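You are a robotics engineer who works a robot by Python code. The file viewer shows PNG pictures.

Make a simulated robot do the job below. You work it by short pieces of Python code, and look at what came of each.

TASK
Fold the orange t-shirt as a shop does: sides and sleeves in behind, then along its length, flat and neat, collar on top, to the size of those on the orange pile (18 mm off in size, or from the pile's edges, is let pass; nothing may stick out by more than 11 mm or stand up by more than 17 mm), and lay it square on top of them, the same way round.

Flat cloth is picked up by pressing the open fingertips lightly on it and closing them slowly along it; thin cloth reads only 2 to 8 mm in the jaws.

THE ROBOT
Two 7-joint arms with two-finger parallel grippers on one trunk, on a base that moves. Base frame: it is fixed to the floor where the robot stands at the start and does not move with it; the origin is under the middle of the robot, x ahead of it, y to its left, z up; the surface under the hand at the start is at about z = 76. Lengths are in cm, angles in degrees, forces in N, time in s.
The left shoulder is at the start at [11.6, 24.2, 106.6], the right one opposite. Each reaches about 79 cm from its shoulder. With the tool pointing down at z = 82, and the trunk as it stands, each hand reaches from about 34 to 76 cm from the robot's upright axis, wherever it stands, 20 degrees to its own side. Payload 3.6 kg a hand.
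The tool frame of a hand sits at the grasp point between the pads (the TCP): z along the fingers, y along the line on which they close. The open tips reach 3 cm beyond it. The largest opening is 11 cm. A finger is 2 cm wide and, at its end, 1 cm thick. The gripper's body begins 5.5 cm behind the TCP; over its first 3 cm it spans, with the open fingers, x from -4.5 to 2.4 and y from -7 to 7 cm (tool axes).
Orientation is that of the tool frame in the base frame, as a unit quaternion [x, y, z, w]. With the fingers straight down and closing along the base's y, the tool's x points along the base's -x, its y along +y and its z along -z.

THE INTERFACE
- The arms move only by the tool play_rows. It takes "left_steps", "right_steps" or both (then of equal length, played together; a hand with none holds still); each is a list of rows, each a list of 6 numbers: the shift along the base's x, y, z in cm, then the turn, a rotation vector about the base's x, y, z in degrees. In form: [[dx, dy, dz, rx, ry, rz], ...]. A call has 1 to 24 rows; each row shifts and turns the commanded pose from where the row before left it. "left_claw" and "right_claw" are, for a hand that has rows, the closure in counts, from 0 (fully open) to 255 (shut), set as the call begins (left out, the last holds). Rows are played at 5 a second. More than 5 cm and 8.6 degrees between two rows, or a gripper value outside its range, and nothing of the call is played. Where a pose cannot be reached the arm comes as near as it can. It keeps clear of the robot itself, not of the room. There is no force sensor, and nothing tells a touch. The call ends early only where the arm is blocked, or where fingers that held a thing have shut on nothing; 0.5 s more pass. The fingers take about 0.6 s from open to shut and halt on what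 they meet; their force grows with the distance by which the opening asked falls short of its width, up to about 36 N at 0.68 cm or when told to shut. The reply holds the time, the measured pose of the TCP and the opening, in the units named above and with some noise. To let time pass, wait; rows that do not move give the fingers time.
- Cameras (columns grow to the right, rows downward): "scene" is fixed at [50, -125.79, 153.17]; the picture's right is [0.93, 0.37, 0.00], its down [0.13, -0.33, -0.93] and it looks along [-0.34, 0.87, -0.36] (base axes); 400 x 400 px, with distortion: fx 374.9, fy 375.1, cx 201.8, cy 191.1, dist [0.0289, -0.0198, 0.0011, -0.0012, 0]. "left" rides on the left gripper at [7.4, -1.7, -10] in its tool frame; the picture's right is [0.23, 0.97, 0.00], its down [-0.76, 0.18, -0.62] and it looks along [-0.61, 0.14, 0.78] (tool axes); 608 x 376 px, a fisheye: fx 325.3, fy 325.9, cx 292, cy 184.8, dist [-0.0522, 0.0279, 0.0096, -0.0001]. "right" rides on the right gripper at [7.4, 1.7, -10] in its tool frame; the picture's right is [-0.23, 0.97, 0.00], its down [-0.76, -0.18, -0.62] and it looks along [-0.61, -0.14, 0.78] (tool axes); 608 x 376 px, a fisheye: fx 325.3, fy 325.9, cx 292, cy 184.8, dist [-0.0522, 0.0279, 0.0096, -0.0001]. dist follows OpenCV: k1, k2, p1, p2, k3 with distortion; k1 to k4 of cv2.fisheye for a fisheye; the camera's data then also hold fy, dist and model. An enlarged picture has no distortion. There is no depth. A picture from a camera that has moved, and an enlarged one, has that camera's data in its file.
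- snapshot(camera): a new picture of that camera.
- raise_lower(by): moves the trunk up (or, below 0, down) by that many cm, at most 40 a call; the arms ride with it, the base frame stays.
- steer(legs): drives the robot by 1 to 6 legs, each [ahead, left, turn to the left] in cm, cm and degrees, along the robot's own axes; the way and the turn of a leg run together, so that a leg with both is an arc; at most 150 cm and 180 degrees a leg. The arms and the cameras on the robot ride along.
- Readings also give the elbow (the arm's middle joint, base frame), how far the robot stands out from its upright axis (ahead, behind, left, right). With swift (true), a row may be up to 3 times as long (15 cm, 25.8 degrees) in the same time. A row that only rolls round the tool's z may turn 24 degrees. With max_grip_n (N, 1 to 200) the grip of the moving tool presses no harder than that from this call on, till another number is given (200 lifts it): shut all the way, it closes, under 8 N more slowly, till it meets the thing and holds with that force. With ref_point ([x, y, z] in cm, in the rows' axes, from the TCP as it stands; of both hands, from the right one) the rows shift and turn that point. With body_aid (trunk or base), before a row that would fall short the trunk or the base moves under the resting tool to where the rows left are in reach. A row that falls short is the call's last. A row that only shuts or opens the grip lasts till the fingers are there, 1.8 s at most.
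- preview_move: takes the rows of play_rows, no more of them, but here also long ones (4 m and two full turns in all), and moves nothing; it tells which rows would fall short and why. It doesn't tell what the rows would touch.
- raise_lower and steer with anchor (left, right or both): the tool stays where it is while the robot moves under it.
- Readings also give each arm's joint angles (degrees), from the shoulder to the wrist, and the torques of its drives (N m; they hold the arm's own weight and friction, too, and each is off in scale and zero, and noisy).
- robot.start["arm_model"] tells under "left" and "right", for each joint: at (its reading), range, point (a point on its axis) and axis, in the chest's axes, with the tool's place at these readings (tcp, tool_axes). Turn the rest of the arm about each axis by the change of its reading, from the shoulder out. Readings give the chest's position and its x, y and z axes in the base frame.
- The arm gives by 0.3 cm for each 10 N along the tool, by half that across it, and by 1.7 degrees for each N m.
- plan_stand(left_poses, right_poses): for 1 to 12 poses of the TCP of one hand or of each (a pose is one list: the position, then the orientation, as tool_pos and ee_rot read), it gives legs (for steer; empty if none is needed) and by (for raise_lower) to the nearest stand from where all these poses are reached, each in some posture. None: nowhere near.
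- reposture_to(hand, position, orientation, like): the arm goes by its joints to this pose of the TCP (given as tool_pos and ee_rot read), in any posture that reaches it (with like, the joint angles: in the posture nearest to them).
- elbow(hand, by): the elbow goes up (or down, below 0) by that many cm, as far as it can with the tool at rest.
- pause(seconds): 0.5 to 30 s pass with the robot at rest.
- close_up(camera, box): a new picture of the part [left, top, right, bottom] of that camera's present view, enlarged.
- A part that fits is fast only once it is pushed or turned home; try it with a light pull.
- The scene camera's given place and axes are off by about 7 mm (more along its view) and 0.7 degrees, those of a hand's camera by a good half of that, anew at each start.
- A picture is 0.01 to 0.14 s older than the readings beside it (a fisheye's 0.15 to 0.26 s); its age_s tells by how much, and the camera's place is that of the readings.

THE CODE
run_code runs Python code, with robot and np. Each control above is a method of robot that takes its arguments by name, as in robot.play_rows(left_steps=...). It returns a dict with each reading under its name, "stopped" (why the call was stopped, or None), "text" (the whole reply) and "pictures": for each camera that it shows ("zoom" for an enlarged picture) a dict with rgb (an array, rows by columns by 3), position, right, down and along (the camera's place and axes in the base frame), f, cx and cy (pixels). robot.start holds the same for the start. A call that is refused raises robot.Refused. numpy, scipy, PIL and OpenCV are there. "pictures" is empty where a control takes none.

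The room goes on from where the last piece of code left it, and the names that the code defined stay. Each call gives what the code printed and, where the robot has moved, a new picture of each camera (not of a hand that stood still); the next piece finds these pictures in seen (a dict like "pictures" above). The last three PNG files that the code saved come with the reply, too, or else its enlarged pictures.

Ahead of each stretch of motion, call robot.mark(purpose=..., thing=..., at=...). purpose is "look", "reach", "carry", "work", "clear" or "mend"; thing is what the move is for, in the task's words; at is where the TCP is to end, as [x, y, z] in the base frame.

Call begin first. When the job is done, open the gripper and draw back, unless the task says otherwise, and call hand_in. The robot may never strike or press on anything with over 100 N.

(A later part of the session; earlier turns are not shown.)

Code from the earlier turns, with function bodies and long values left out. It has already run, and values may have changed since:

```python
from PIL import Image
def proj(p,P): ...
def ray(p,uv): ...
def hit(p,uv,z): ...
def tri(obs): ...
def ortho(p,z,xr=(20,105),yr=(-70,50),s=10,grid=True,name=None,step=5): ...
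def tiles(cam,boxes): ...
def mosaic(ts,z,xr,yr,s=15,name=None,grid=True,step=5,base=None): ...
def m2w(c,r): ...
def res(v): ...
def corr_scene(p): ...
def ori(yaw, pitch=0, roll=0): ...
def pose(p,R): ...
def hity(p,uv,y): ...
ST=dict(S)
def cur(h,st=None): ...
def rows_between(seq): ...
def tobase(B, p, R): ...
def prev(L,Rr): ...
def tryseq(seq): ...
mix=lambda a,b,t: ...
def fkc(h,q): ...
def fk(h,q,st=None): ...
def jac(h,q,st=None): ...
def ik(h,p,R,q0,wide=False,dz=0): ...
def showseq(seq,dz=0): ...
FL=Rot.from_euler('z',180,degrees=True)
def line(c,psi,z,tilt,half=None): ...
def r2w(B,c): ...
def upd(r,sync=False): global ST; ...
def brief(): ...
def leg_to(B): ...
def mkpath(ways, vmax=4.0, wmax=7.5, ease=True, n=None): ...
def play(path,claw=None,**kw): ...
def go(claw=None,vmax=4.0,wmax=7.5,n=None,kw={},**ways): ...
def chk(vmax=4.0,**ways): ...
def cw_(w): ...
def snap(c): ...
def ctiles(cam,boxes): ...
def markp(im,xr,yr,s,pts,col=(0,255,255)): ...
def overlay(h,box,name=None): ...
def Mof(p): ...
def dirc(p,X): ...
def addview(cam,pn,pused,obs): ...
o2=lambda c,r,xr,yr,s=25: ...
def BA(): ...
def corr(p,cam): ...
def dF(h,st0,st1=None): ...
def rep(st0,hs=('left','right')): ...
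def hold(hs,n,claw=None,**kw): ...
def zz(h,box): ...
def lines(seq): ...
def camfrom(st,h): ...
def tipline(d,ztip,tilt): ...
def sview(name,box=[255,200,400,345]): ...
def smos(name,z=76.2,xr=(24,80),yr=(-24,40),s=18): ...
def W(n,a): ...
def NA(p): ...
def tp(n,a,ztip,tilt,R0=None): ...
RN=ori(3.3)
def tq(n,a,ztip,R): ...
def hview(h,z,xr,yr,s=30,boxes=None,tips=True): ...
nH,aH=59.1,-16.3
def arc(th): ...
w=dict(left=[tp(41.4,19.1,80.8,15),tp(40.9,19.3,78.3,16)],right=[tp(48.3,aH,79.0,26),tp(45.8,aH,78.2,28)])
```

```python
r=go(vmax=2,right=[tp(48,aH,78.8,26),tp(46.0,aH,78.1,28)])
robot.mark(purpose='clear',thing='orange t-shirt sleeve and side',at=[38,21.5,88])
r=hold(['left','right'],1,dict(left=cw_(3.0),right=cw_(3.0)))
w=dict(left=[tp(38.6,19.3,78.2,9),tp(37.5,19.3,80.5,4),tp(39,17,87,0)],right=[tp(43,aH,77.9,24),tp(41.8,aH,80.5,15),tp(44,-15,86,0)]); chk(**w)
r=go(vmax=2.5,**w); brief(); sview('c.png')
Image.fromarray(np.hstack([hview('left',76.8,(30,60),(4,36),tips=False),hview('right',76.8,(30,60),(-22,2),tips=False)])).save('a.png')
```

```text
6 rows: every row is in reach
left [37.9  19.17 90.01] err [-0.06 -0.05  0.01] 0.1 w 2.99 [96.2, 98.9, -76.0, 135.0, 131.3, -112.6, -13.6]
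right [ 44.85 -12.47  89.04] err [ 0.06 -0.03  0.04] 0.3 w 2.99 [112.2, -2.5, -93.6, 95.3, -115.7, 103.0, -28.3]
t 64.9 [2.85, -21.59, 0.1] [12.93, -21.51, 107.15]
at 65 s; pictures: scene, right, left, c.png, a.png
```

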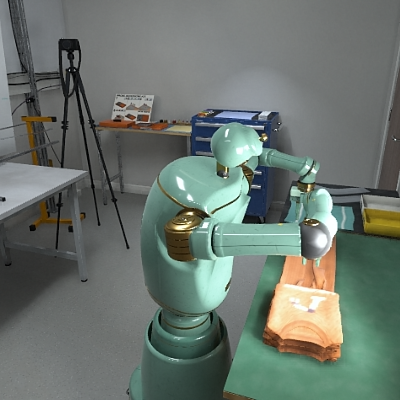

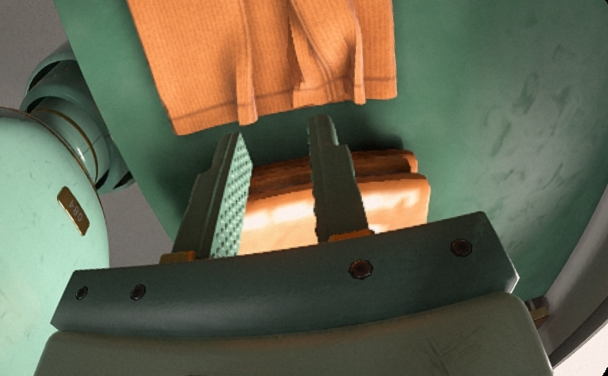

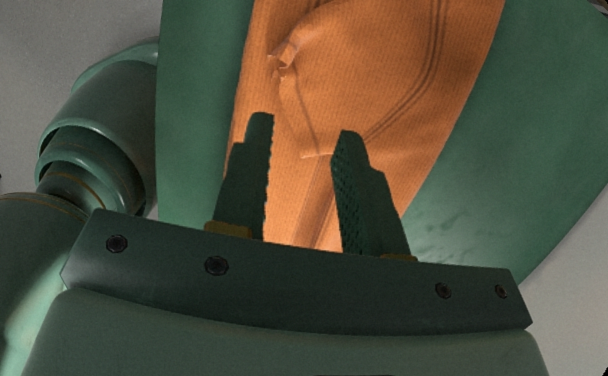

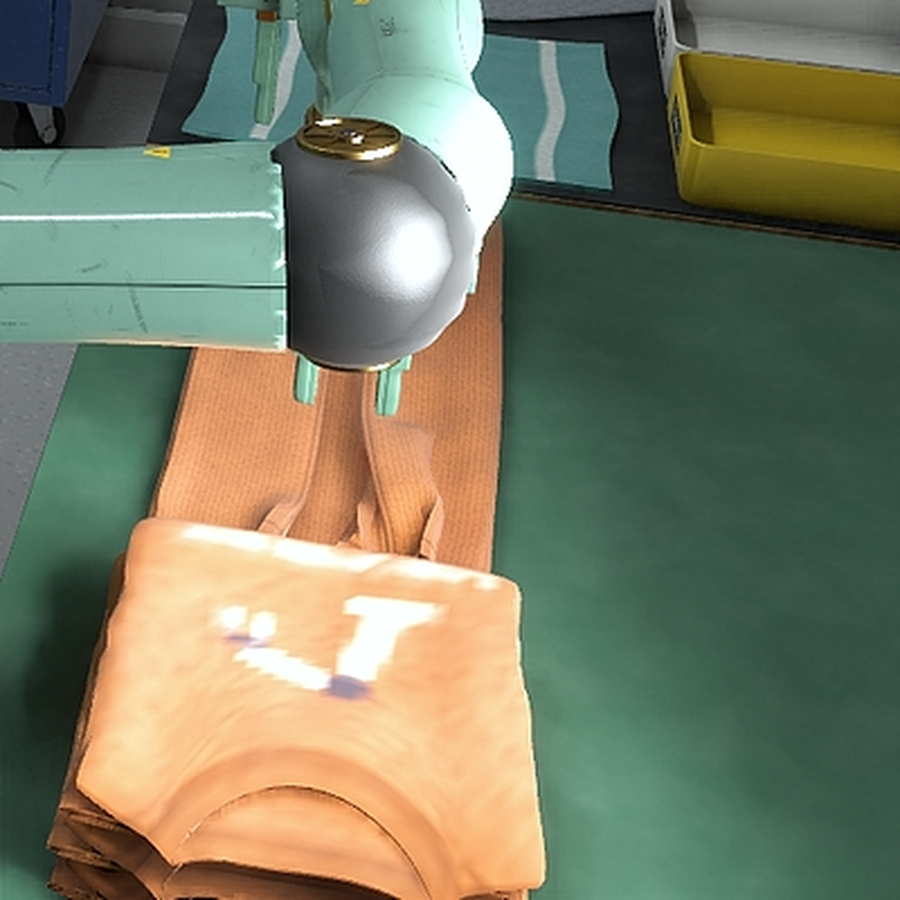

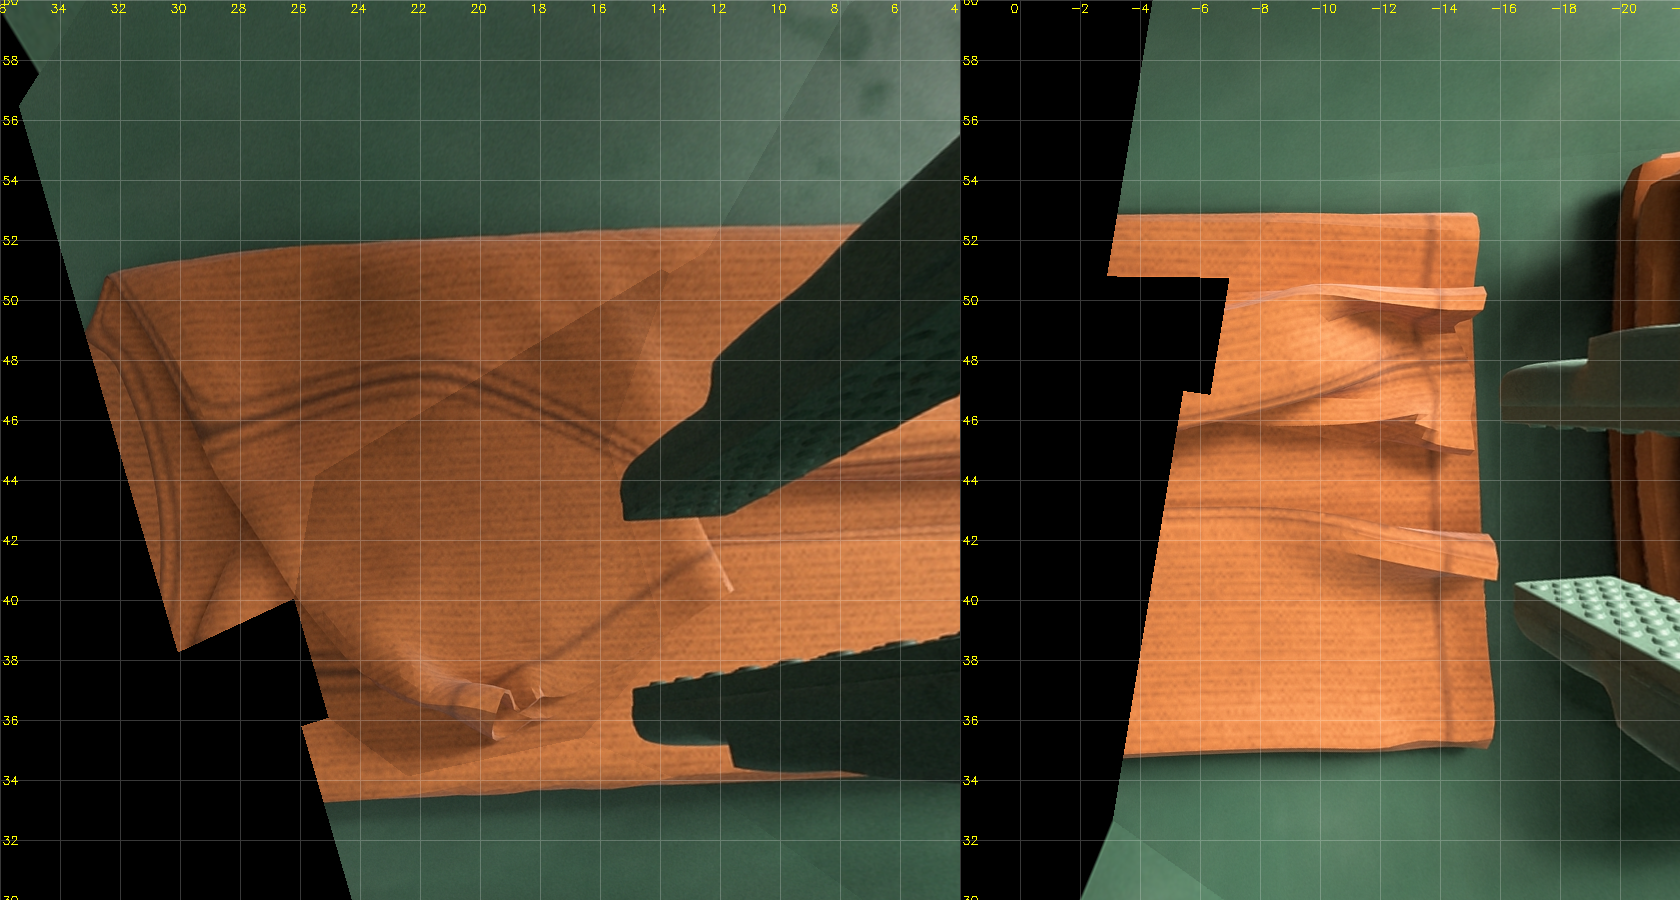

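```python
Image.fromarray(np.hstack([zz('right',[220,0,400,140]),np.clip(zz('left',[235,0,355,120])*1.3,0,255).astype(np.uint8)])).save('a.png')
Image.fromarray(zz('scene',[285,255,345,305])).resize((900,900),Image.LANCZOS).save('b.png')
```

```text
at 65 s; pictures: a.png, b.png
```

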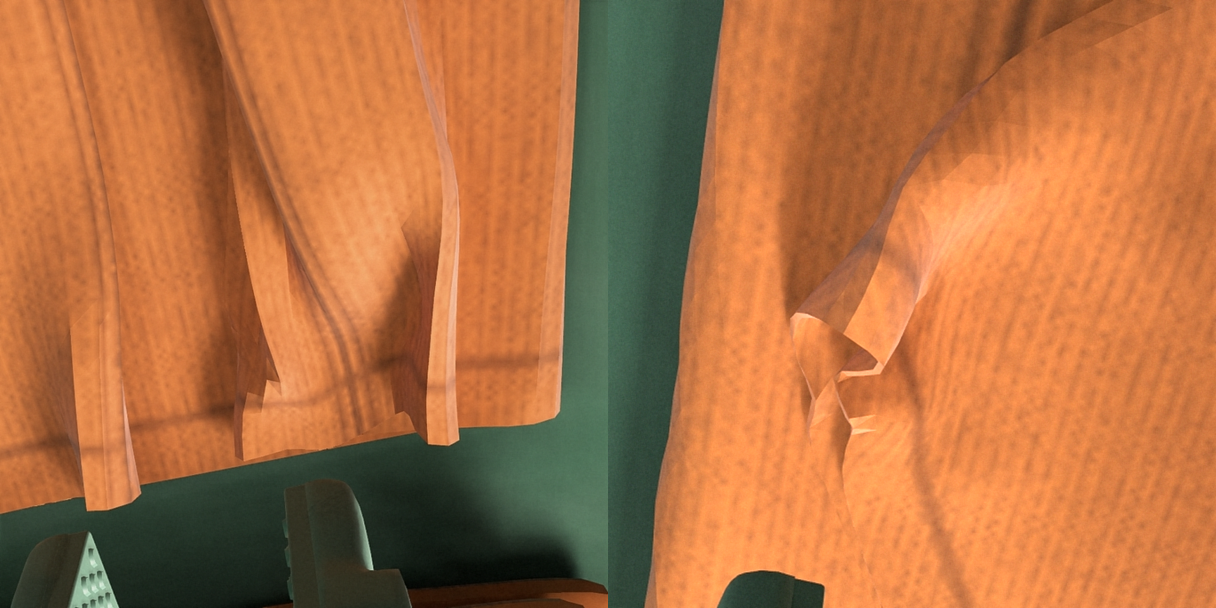

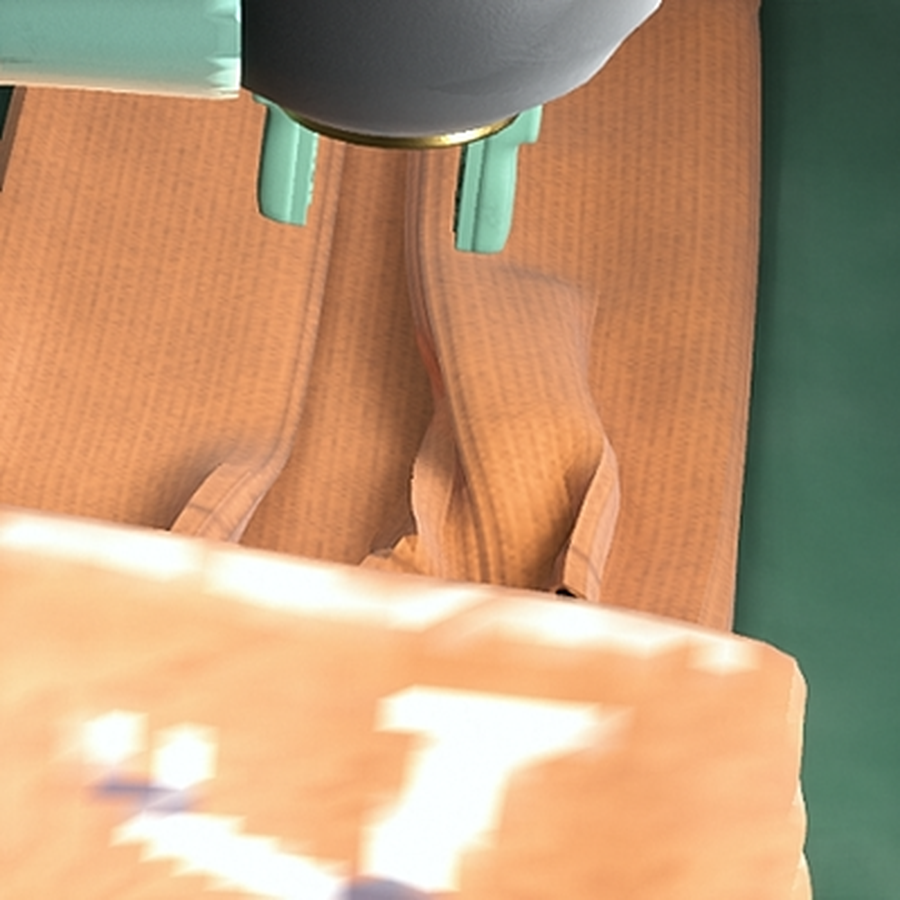

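```python
robot.mark(purpose='mend',thing='orange t-shirt creases',at=[44,-14,80.1])
wl=[tp(40.6,18.4,81,0),tp(40.3,18.4,77.7,0),tp(38,18.4,77.55,0),tp(35.9,18.4,77.5,0),tp(35.9,18.4,81,0),tp(38,17,86,0)]
wr=[tp(38.8,-16.5,81,0),tp(38.3,-16.5,77.25,0),tp(40.3,-16.5,77.1,0),tp(42.2,-16.5,77.05,0),tp(43,-16.5,80,0),tp(50.5,-16.4,81,0)]
chk(left=wl,right=wr)
r=go(claw=dict(left=cw_(1.3),right=cw_(1.3)),vmax=2.2,left=wl,right=wr); brief()
Image.fromarray(np.hstack([zz('right',[120,0,380,200]),np.clip(zz('left',[215,0,375,160])*1.3,0,255).astype(np.uint8)])).save('a.png')
```

```text
8 rows: every row is in reach
left [36.94 19.08 89.03] err [-0.02 -0.08  0.03] 0.1 w 1.19 [91.6, 101.1, -74.2, 137.0, 128.0, -108.5, -15.7]
right [ 51.47 -13.53  83.98] err [ 0.11 -0.06 -0.02] 0.3 w 1.3 [106.9, -2.0, -98.1, 82.9, -117.6, 98.3, -39.0]
t 68.3 [2.85, -21.59, 0.1] [12.95, -21.52, 107.15]
at 68 s; pictures: scene, right, left, a.png
```

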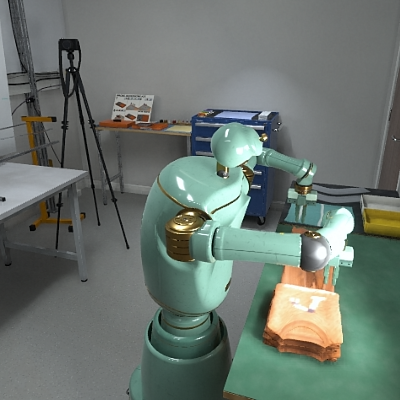

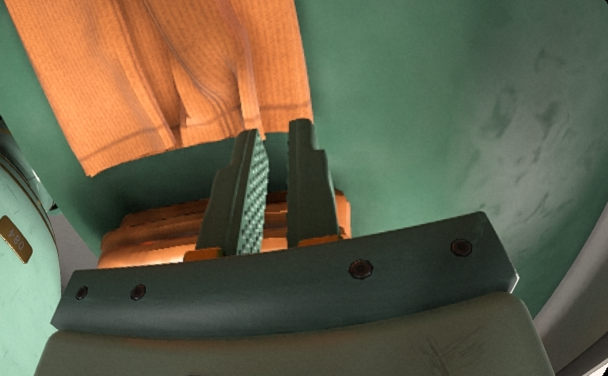

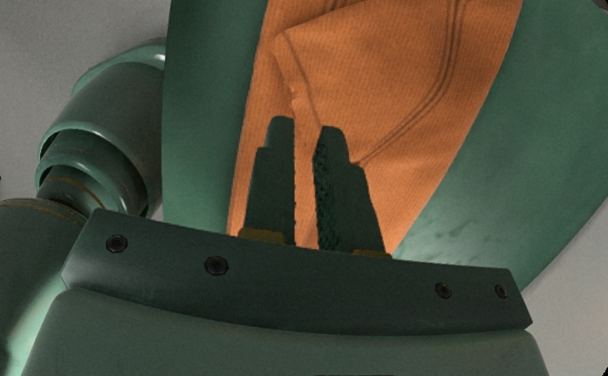

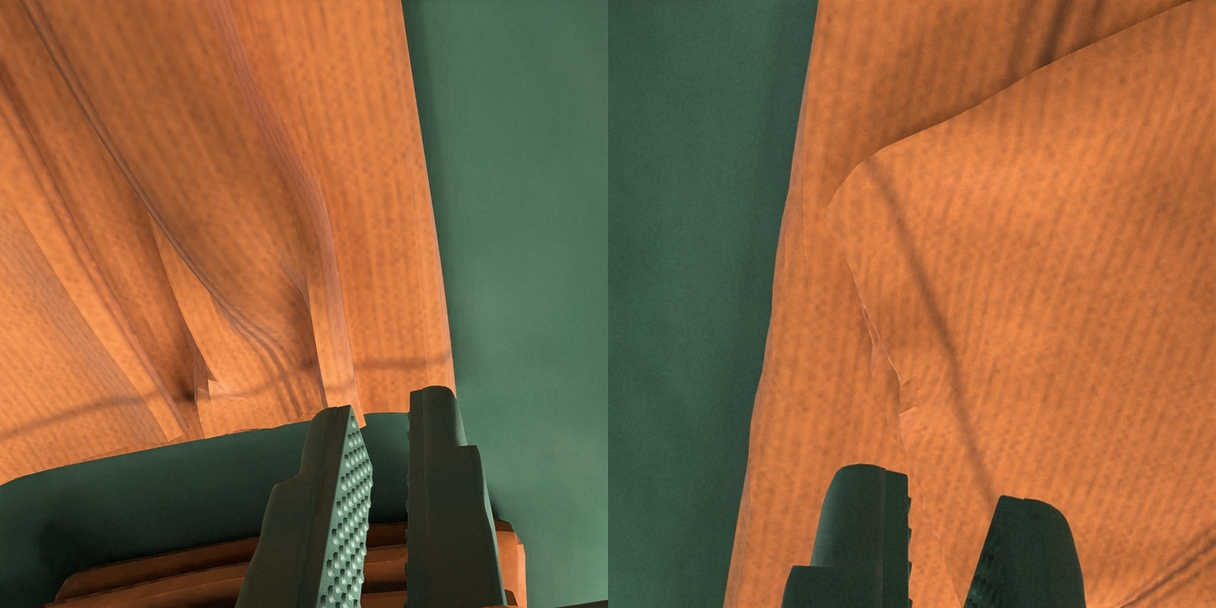

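```python
wr=[tp(51.6,-16.4,78.2,0),tp(51.2,-16.4,77.3,0),tp(48,-16.4,77.15,0),tp(43.2,-16.4,77.2,0),tp(42.6,-16.4,80,0),tp(42,-15.5,85,0)]
r=go(vmax=2.2,right=wr); brief()
Image.fromarray(np.hstack([hview('left',76.8,(30,60),(4,36),tips=False),hview('right',76.8,(30,60),(-22,2),tips=False)])).save('a.png')
Image.fromarray(zz('scene',[275,245,345,305])).resize((900,900),Image.LANCZOS).save('b.png')
```

```text
left [36.96 19.1  89.  ] err [ 0.   -0.06  0.  ] 0.3 w 1.19 [91.6, 101.0, -74.2, 136.9, 127.9, -108.4, -15.8]
right [ 42.89 -13.05  88.  ] err [ 0.07  0.01 -0.  ] 0.4 w 1.3 [111.1, -1.7, -94.1, 100.2, -117.0, 102.0, -23.8]
t 70.9 [2.85, -21.59, 0.1] [12.93, -21.51, 107.16]
at 71 s; pictures: scene, right, a.png, b.png
```

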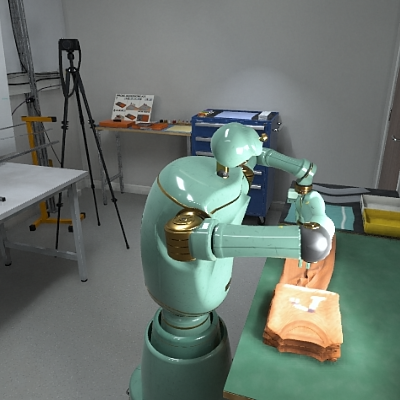

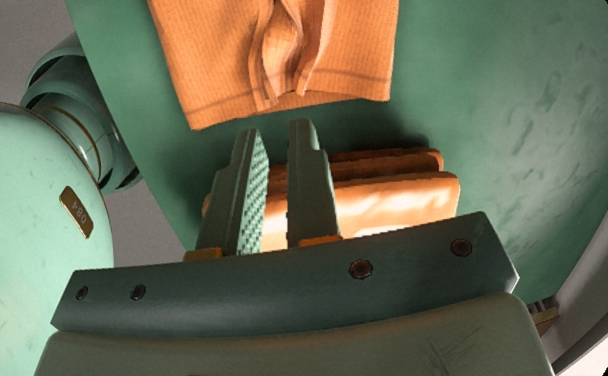

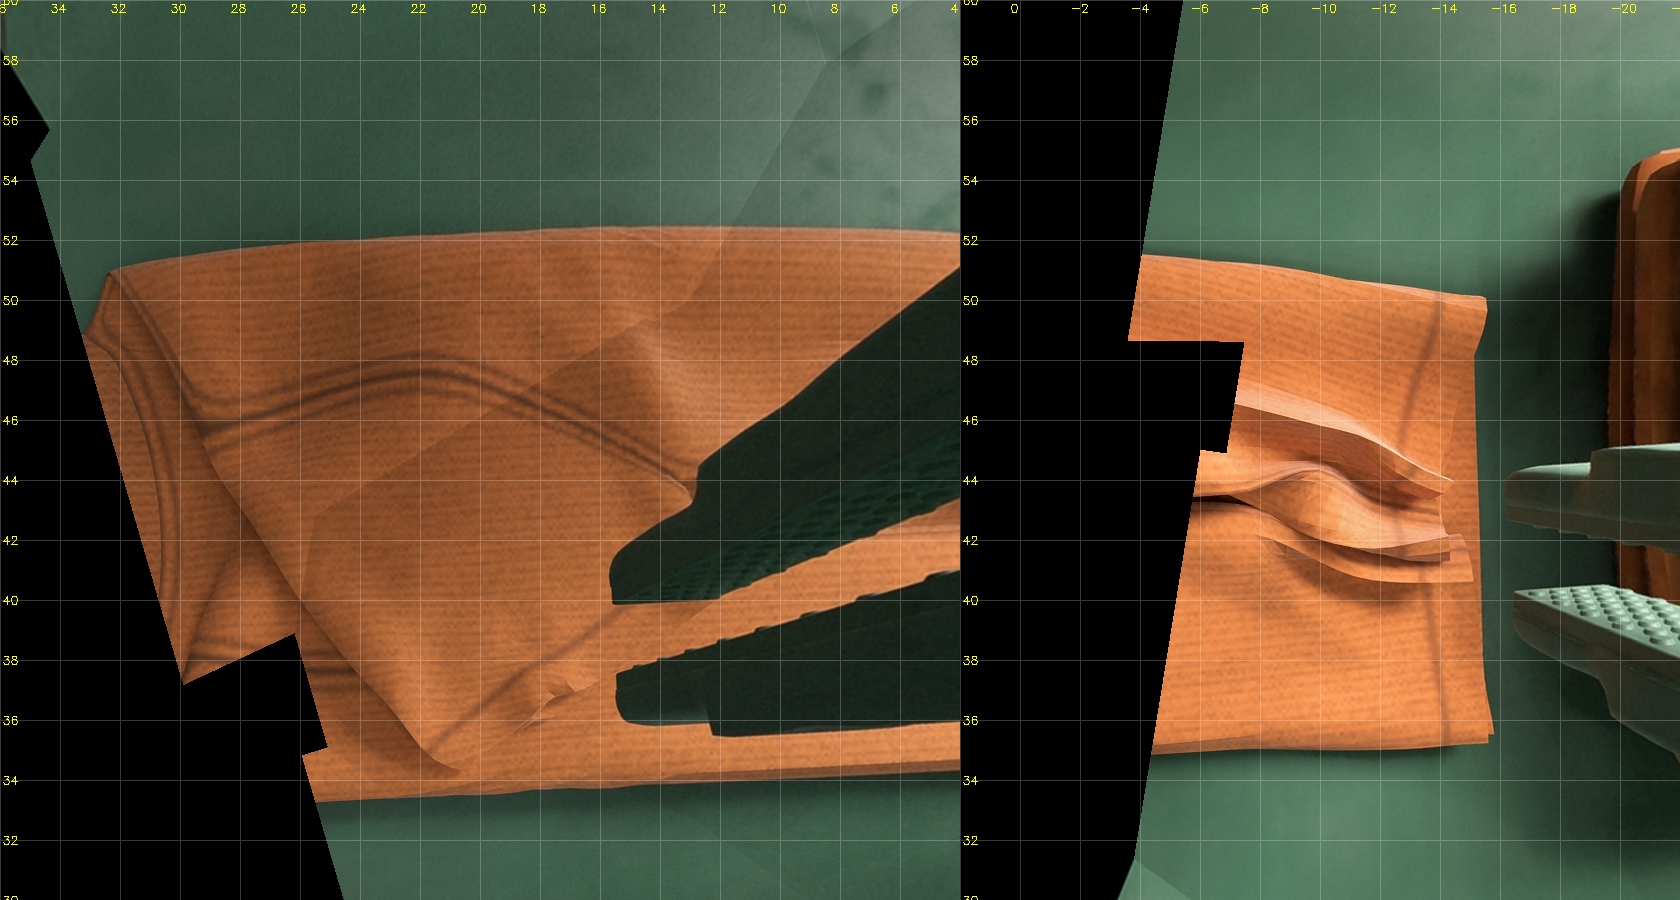

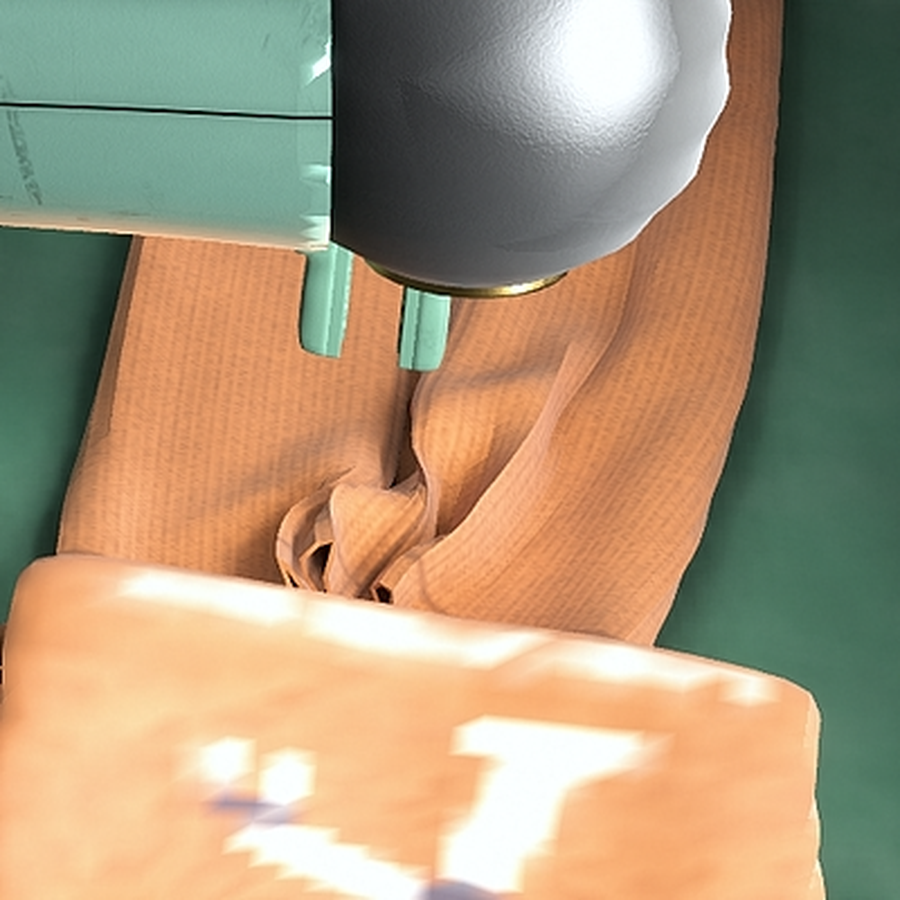

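```python
zr=corr(robot.close_up(camera='right',box=[220,0,360,130])['pictures']['zoom'],'right'); Image.fromarray(zr['rgb']).resize((1000,1000),Image.LANCZOS).save('a.png')
zs=corr(robot.close_up(camera='scene',box=[290,266,326,302])['pictures']['zoom'],'scene'); Image.fromarray(zs['rgb']).resize((1000,1000),Image.LANCZOS).save('b.png')
print(zr['position'],zs['position'])
```

```text
[44.72731634 -5.70389377 97.89466077] [  50.48740942 -125.22157224  153.07730433]
at 71 s; pictures: a.png, b.png
```

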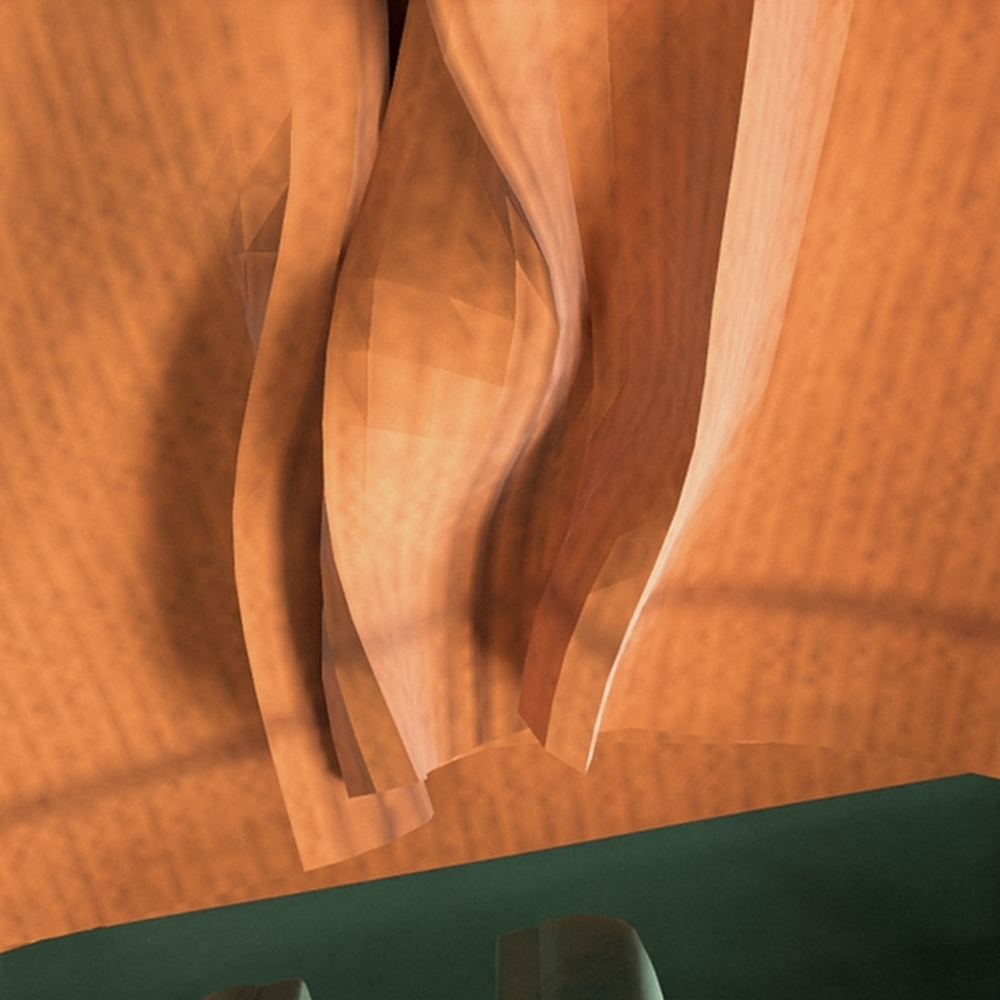

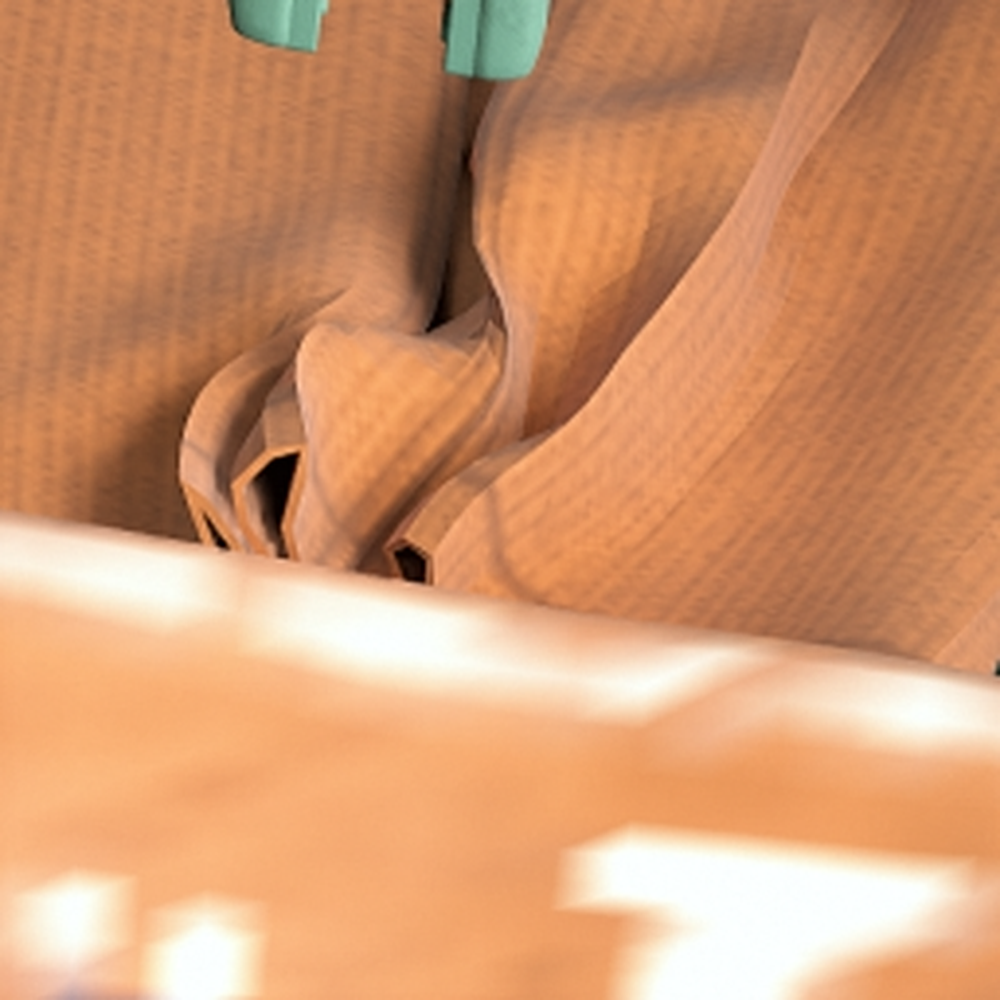

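```python
kr=zr['rgb'].shape[0]/1000; ks=zs['rgb'].shape[0]/1000
def t2(a,b): 
    X,e=tri([(zr,np.array(a)*kr),(zs,np.array(b)*ks)]); return X.round(2),NA(X).round(2),e
print('M top',t2((303,868),(190,487))); print('Pb top',t2((350,797),(302,450))); print('Pf top',t2((545,745),(408,540)))
print('seam peak',t2((565,330),(505,320))); print('seam/hemline',t2((480,620),(350,545))); print('Pb peak',t2((325,440),(305,340))); print('M kink',t2((290,130),(345,292)))
print('seam y-6',t2((440,30),(478,170)))
```

```text
M top (array([ 41.12, -14.34,  78.48]), array([ 40.23, -16.69]), [array([ 9.8, -1.9]), array([-5.5, -2.1])])
Pb top (array([ 42.07, -13.51,  78.81]), array([ 41.23, -15.91]), [array([24.6, -4.6]), array([-13.5,  -4.8])])
Pf top (array([ 43.73, -13.66,  77.89]), array([ 42.87, -16.16]), [array([ 5.9, -1.2]), array([-3.5, -0.9])])
seam peak (array([44.43, -9.65, 78.64]), array([ 43.8, -12.2]), [array([ 0.8, -0.2]), array([-0.4, -0.1])])
seam/hemline (array([ 43.11, -12.6 ,  76.93]), array([ 42.31, -15.07]), [array([-0.2,  0. ]), array([0.1, 0. ])])
Pb peak (array([ 42.11, -10.31,  78.2 ]), array([ 41.44, -12.72]), [array([ 2.4, -0.5]), array([-1.2, -0.4])])
M kink (array([42.31, -7.91, 77.46]), array([ 41.78, -10.33]), [array([ 5.4, -1.1]), array([-2.6, -0.8])])
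seam y-6 (array([43.77, -7.24, 79.18]), array([43.28, -9.75]), [array([ 0.5, -0.1]), array([-0.2, -0. ])])
at 71 s; pictures: none, as the robot has not moved
```

```python
def txy(x,y,z,R): return (np.array([x,y,z],float)-R.apply([0,0,3]),R)
robot.mark(purpose='mend',thing='orange t-shirt side fold',at=[52.3,-10.4,79.8])
wr=[txy(46.3,-10.9,80.5,ori(-24)),txy(47.0,-10.5,76.85,ori(-16.7))]; chk(right=wr+[txy(52.3,-10.4,76.85,ori(0))])
r=go(claw=dict(right=cw_(5)),vmax=2.5,right=wr); ref=ST; rep(ref,['right'])
r=go(vmax=1.0,wmax=4,right=[txy(52.0,-10.4,76.8,ori(-1))]); rep(ref,['right'])
Image.fromarray(hview('right',76.8,(32,60),(-22,6),tips=True)).save('a.png')
Image.fromarray(zz('scene',[275,245,345,305])).resize((900,900),Image.LANCZOS).save('b.png')
```

```text
13 rows: every row is in reach
right cmd z 79.85 err [ 0.01 -0.04 -0.02] rot [0.  0.  0.1] dF [-0. -0. -0.] w 5.0 [13.83, 1.22, 7.26, -1.16, -0.28, 0.05, -0.04]
right cmd z 79.8 err [ 0.03 -0.02  0.03] rot [ 0.2  0.1 -0.1] dF [-2.3 -1.3  1.8] w 5.0 [14.25, 0.79, 6.27, -2.27, -0.37, 0.06, -0.04]
at 76 s; pictures: scene, right, a.png, b.png
```

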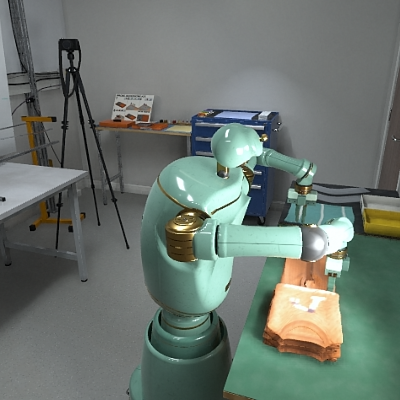

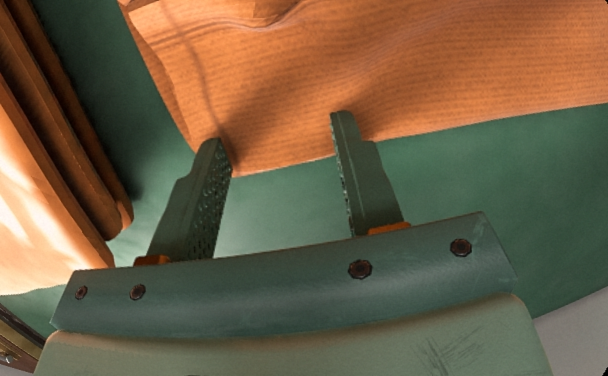

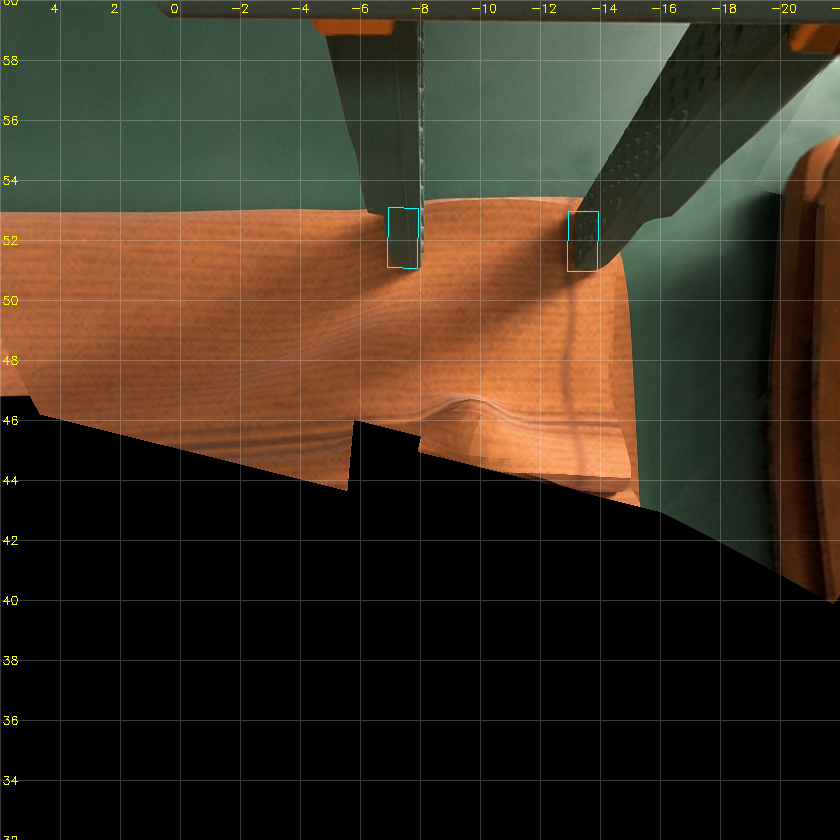

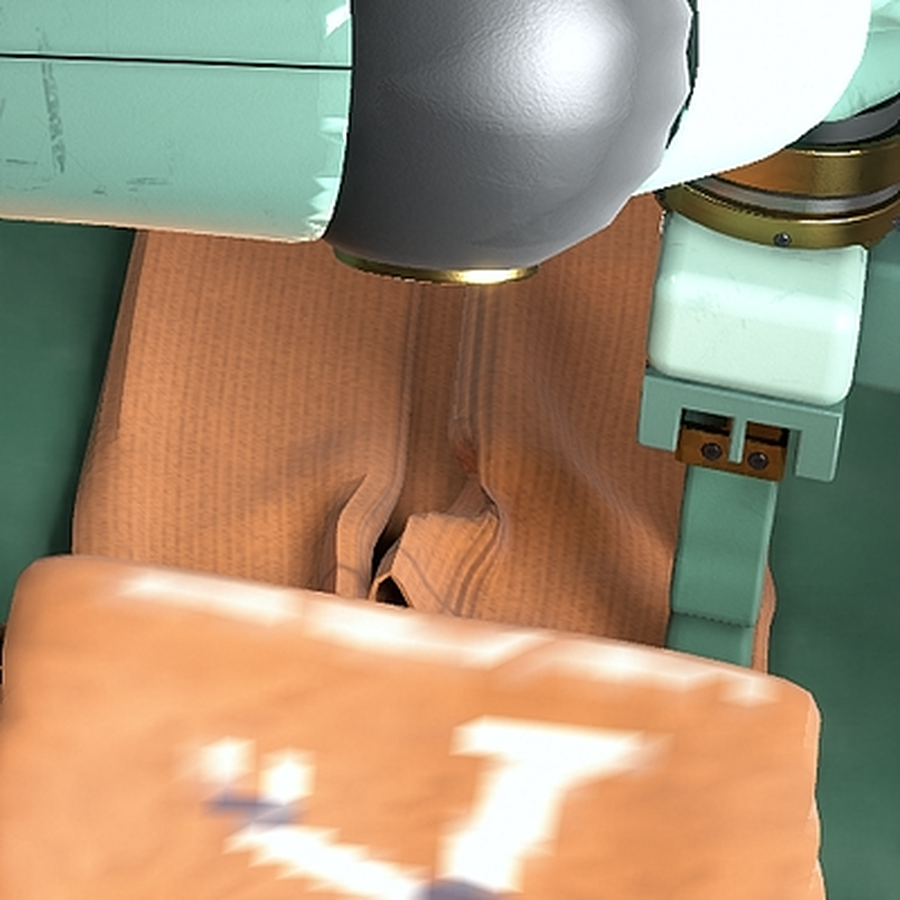

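```python
r=go(vmax=2.5,right=[txy(52,-10.4,79.5,ori(0)),txy(47,-12.3,81.5,ori(3)),txy(42.5,-12.8,81,ori(3))]); brief()
Image.fromarray(hview('right',76.8,(32,60),(-22,6),tips=True)).save('a.png')
zs=corr(robot.close_up(camera='scene',box=[290,266,326,302])['pictures']['zoom'],'scene'); Image.fromarray(zs['rgb']).resize((1000,1000),Image.LANCZOS).save('b.png')
```

```text
left [36.96 19.1  89.01] err [ 0.   -0.06  0.01] 0.3 w 1.19 [91.7, 101.1, -74.0, 137.0, 128.2, -108.6, -15.7]
right [ 42.54 -12.82  84.  ] err [ 0.04 -0.02  0.  ] 0.2 w 5.0 [113.9, -4.0, -103.5, 99.9, -110.2, 88.9, -107.1]
t 77.8 [2.85, -21.59, 0.1] [12.96, -21.53, 107.04]
at 78 s; pictures: scene, right, a.png, b.png
```

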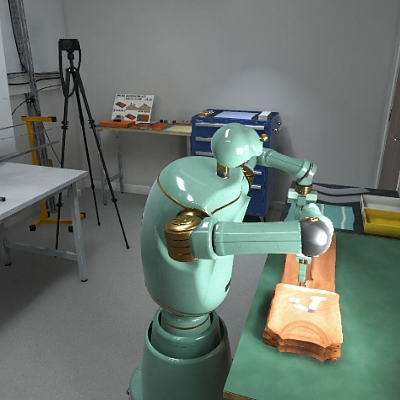

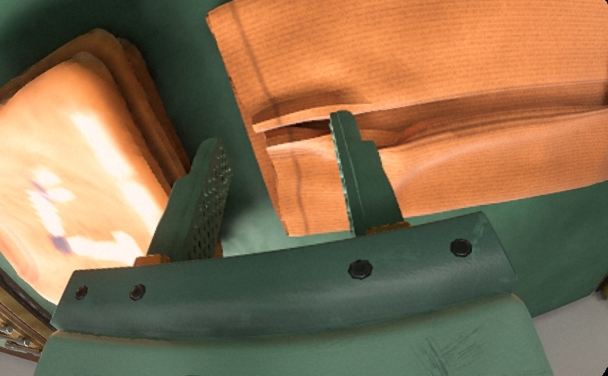

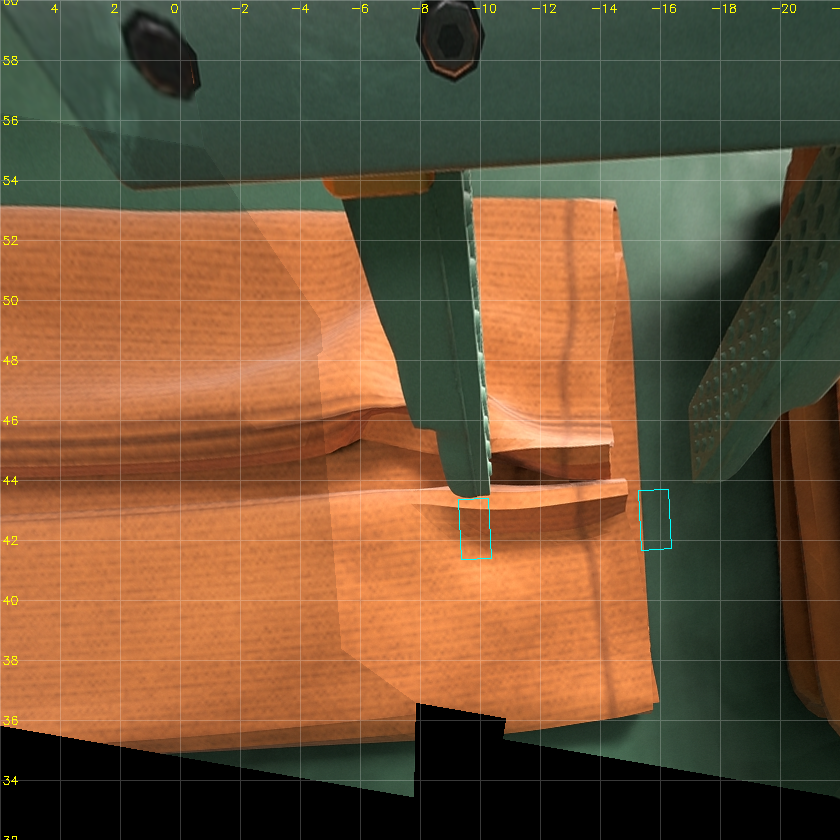

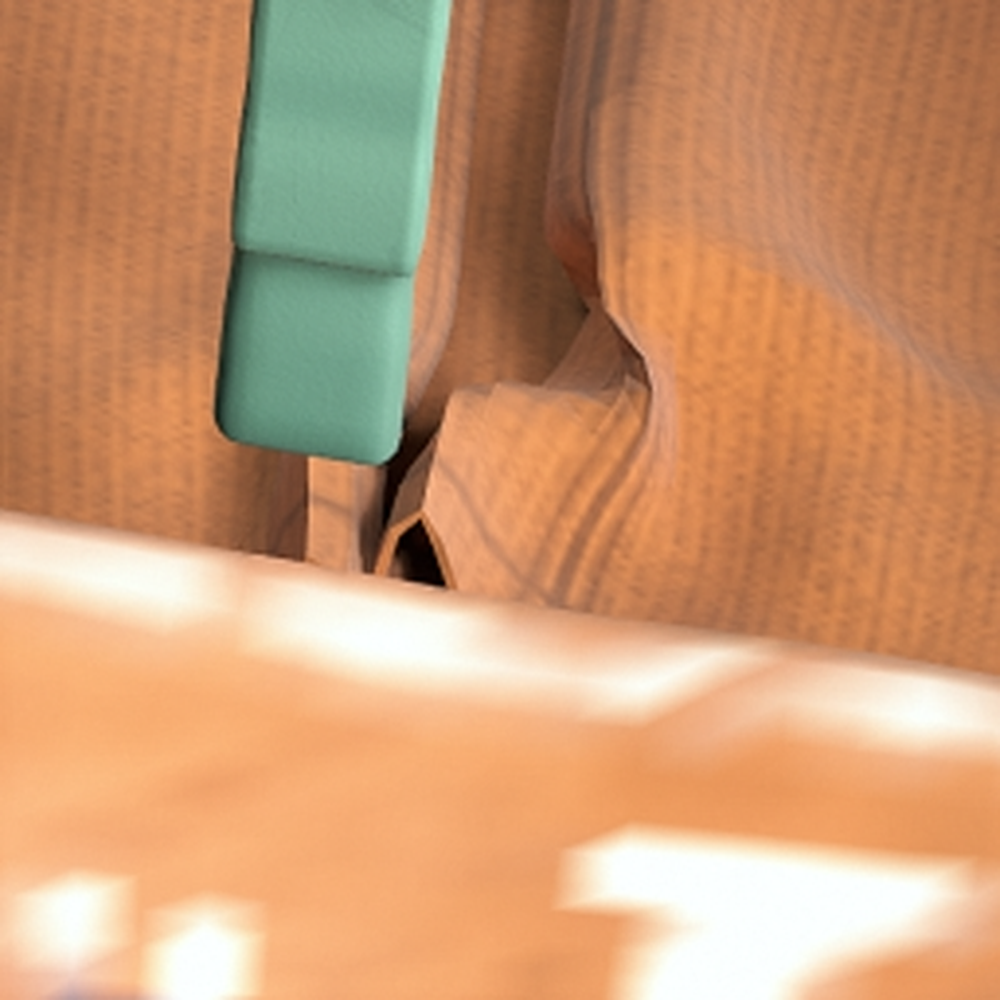

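```python
robot.mark(purpose='mend',thing='orange t-shirt creases',at=[43.6,-12.7,79.9])
r=go(claw=dict(right=cw_(1.3)),vmax=1.8,right=[txy(44.7,-12.7,79.2,RN),txy(43.7,-12.7,76.9,RN)]); rep(ref,['right'])
r=go(vmax=2.5,right=[txy(43.5,-12.7,79.5,RN),txy(40,-12.9,82,RN)])
Image.fromarray(hview('right',76.8,(32,60),(-22,6),tips=True)).save('a.png')
zs=corr(robot.close_up(camera='scene',box=[280,260,335,305])['pictures']['zoom'],'scene'); Image.fromarray(zs['rgb']).resize((1000,1000),Image.LANCZOS).save('b.png')
def far(n,a,z,lean=0,tilt=0): return tq(n,a,z,ori(3.3,lean,tilt)*FL)
def near(n,a,z,lean=0,tilt=0): return tq(n,a,z,ori(3.3,lean,tilt))
import itertools
def worst(B,Ls,Rs):
    e=0
    for h,T in (('left',Ls),('right',Rs)):
        for x in T:
            p,R=tobase(B,*x); q,ep,er,el=ik(h,p,R,[105,15,-90,85,120,-110,-65] if h=='left' else [110,10,-100,100,-115,95,-105]); e=max(e,ep+er/3)
    return e
out=[]
for B in itertools.product((-6,-3,0,3),(-28,-24,-20,-16,-12),(-25,-15,-5,5)):
    out.append((round(worst(B,[far(51,-42,82,10)],[near(37.5,-2,76.5),near(37.5,-42,82)]),1),B))
print(sorted(out)[:20])
```

```text
right cmd z 79.9 err [ 0.06 -0.02 -0.03] rot [-0.   0.1  0. ] dF [ 0.  -0.4  1.7] w 1.87 [12.98, 1.31, 7.16, -1.33, -0.16, 0.18, -0.08]
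[(np.float64(0.8), (3, -16, -5)), (np.float64(1.2), (0, -24, 5)), (np.float64(1.5), (3, -24, 5)), (np.float64(1.6), (0, -16, -5)), (np.float64(2.0), (3, -12, -15)), (np.float64(2.2), (0, -12, -15)), (np.float64(2.3), (-3, -24, 5)), (np.float64(2.6), (-3, -16, -5)), (np.float64(2.7), (-3, -12, -15)), (np.float64(3.4), (-6, -12, -15)), (np.float64(3.8), (-6, -24, 5)), (np.float64(3.8), (0, -20, -5)), (np.float64(3.9), (-6, -16, -5)), (np.float64(3.9), (3, -20, -5)), (np.float64(4.0), (-3, -20, -5)), (np.float64(4.0), (3, -20, 5)), (np.float64(4.4), (-6, -20, -5)), (np.float64(4.7), (3, -12, -5)), (np.float64(4.8), (0, -20, 5)), (np.float64(5.2), (-3, -28, 5))]
at 81 s; pictures: scene, right, a.png, b.png
```

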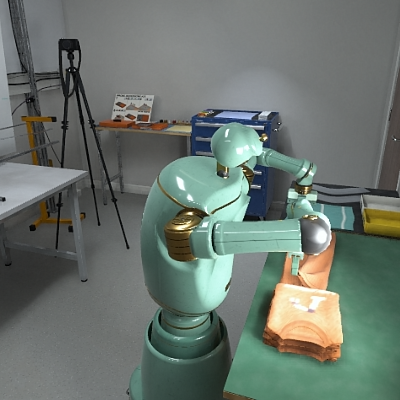

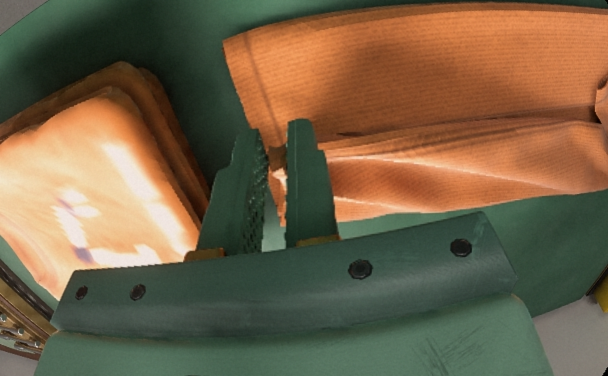

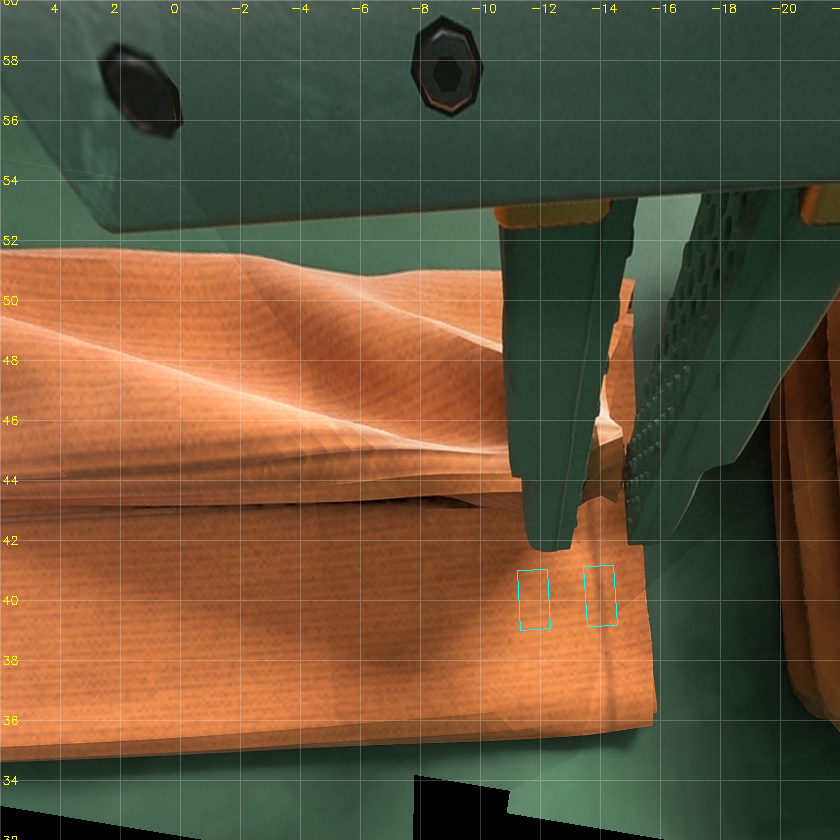

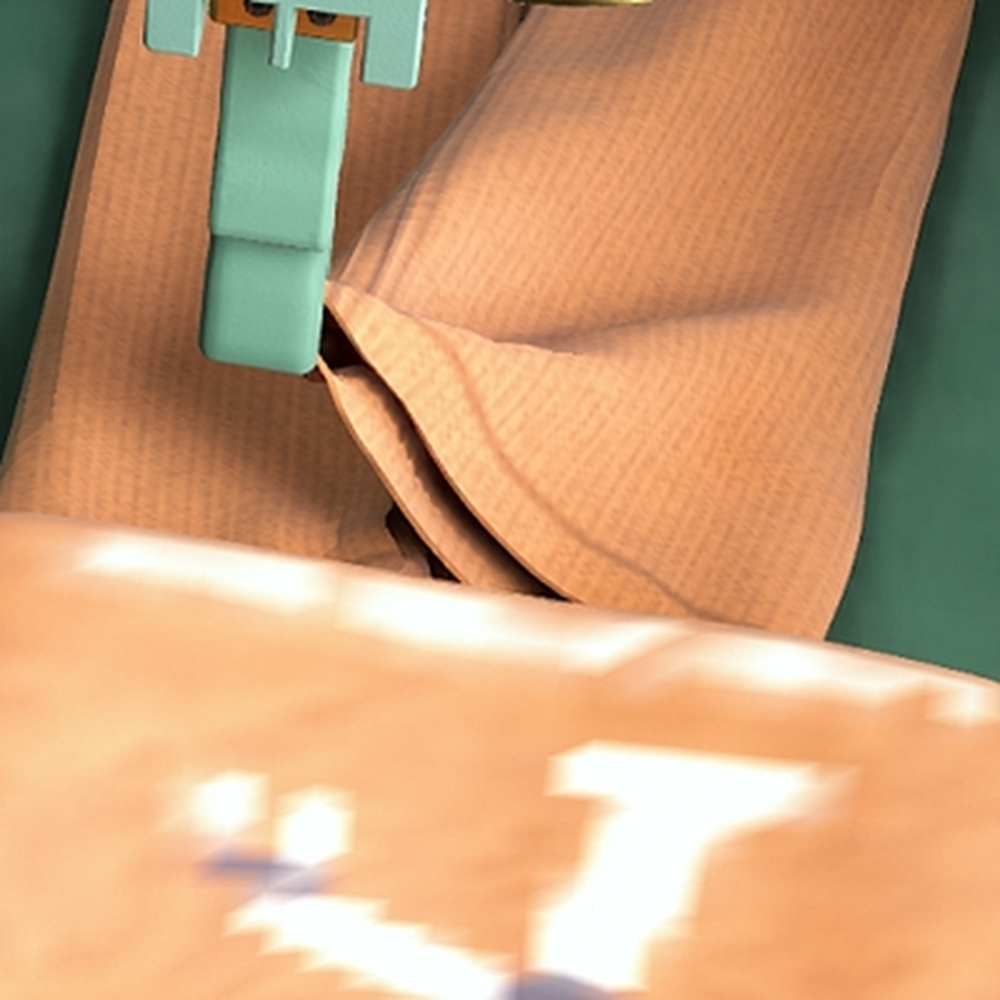

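```python
brief()
zr=corr(robot.close_up(camera='right',box=[210,90,370,250])['pictures']['zoom'],'right'); Image.fromarray(zr['rgb']).resize((1000,1000),Image.LANCZOS).save('a.png')
Image.fromarray(hview('left',76.8,(30,60),(-20,36),s=22,tips=False)).save('b.png')
Image.fromarray(zz('right',[330,0,607,230])).resize((900,900),Image.LANCZOS).save('c.png')
```

```text
left [36.96 19.12 88.98] err [ 0.   -0.04 -0.02] 0.1 w 1.19 [91.6, 101.0, -74.2, 136.9, 128.0, -108.5, -15.8]
right [ 40.09 -12.9   85.01] err [0.09 0.   0.01] 0.2 w 1.22 [114.4, -4.2, -101.6, 104.4, -111.1, 90.5, -103.2]
t 80.7 [2.85, -21.59, 0.1] [12.95, -21.5, 107.12]
at 81 s; pictures: a.png, b.png, c.png
```

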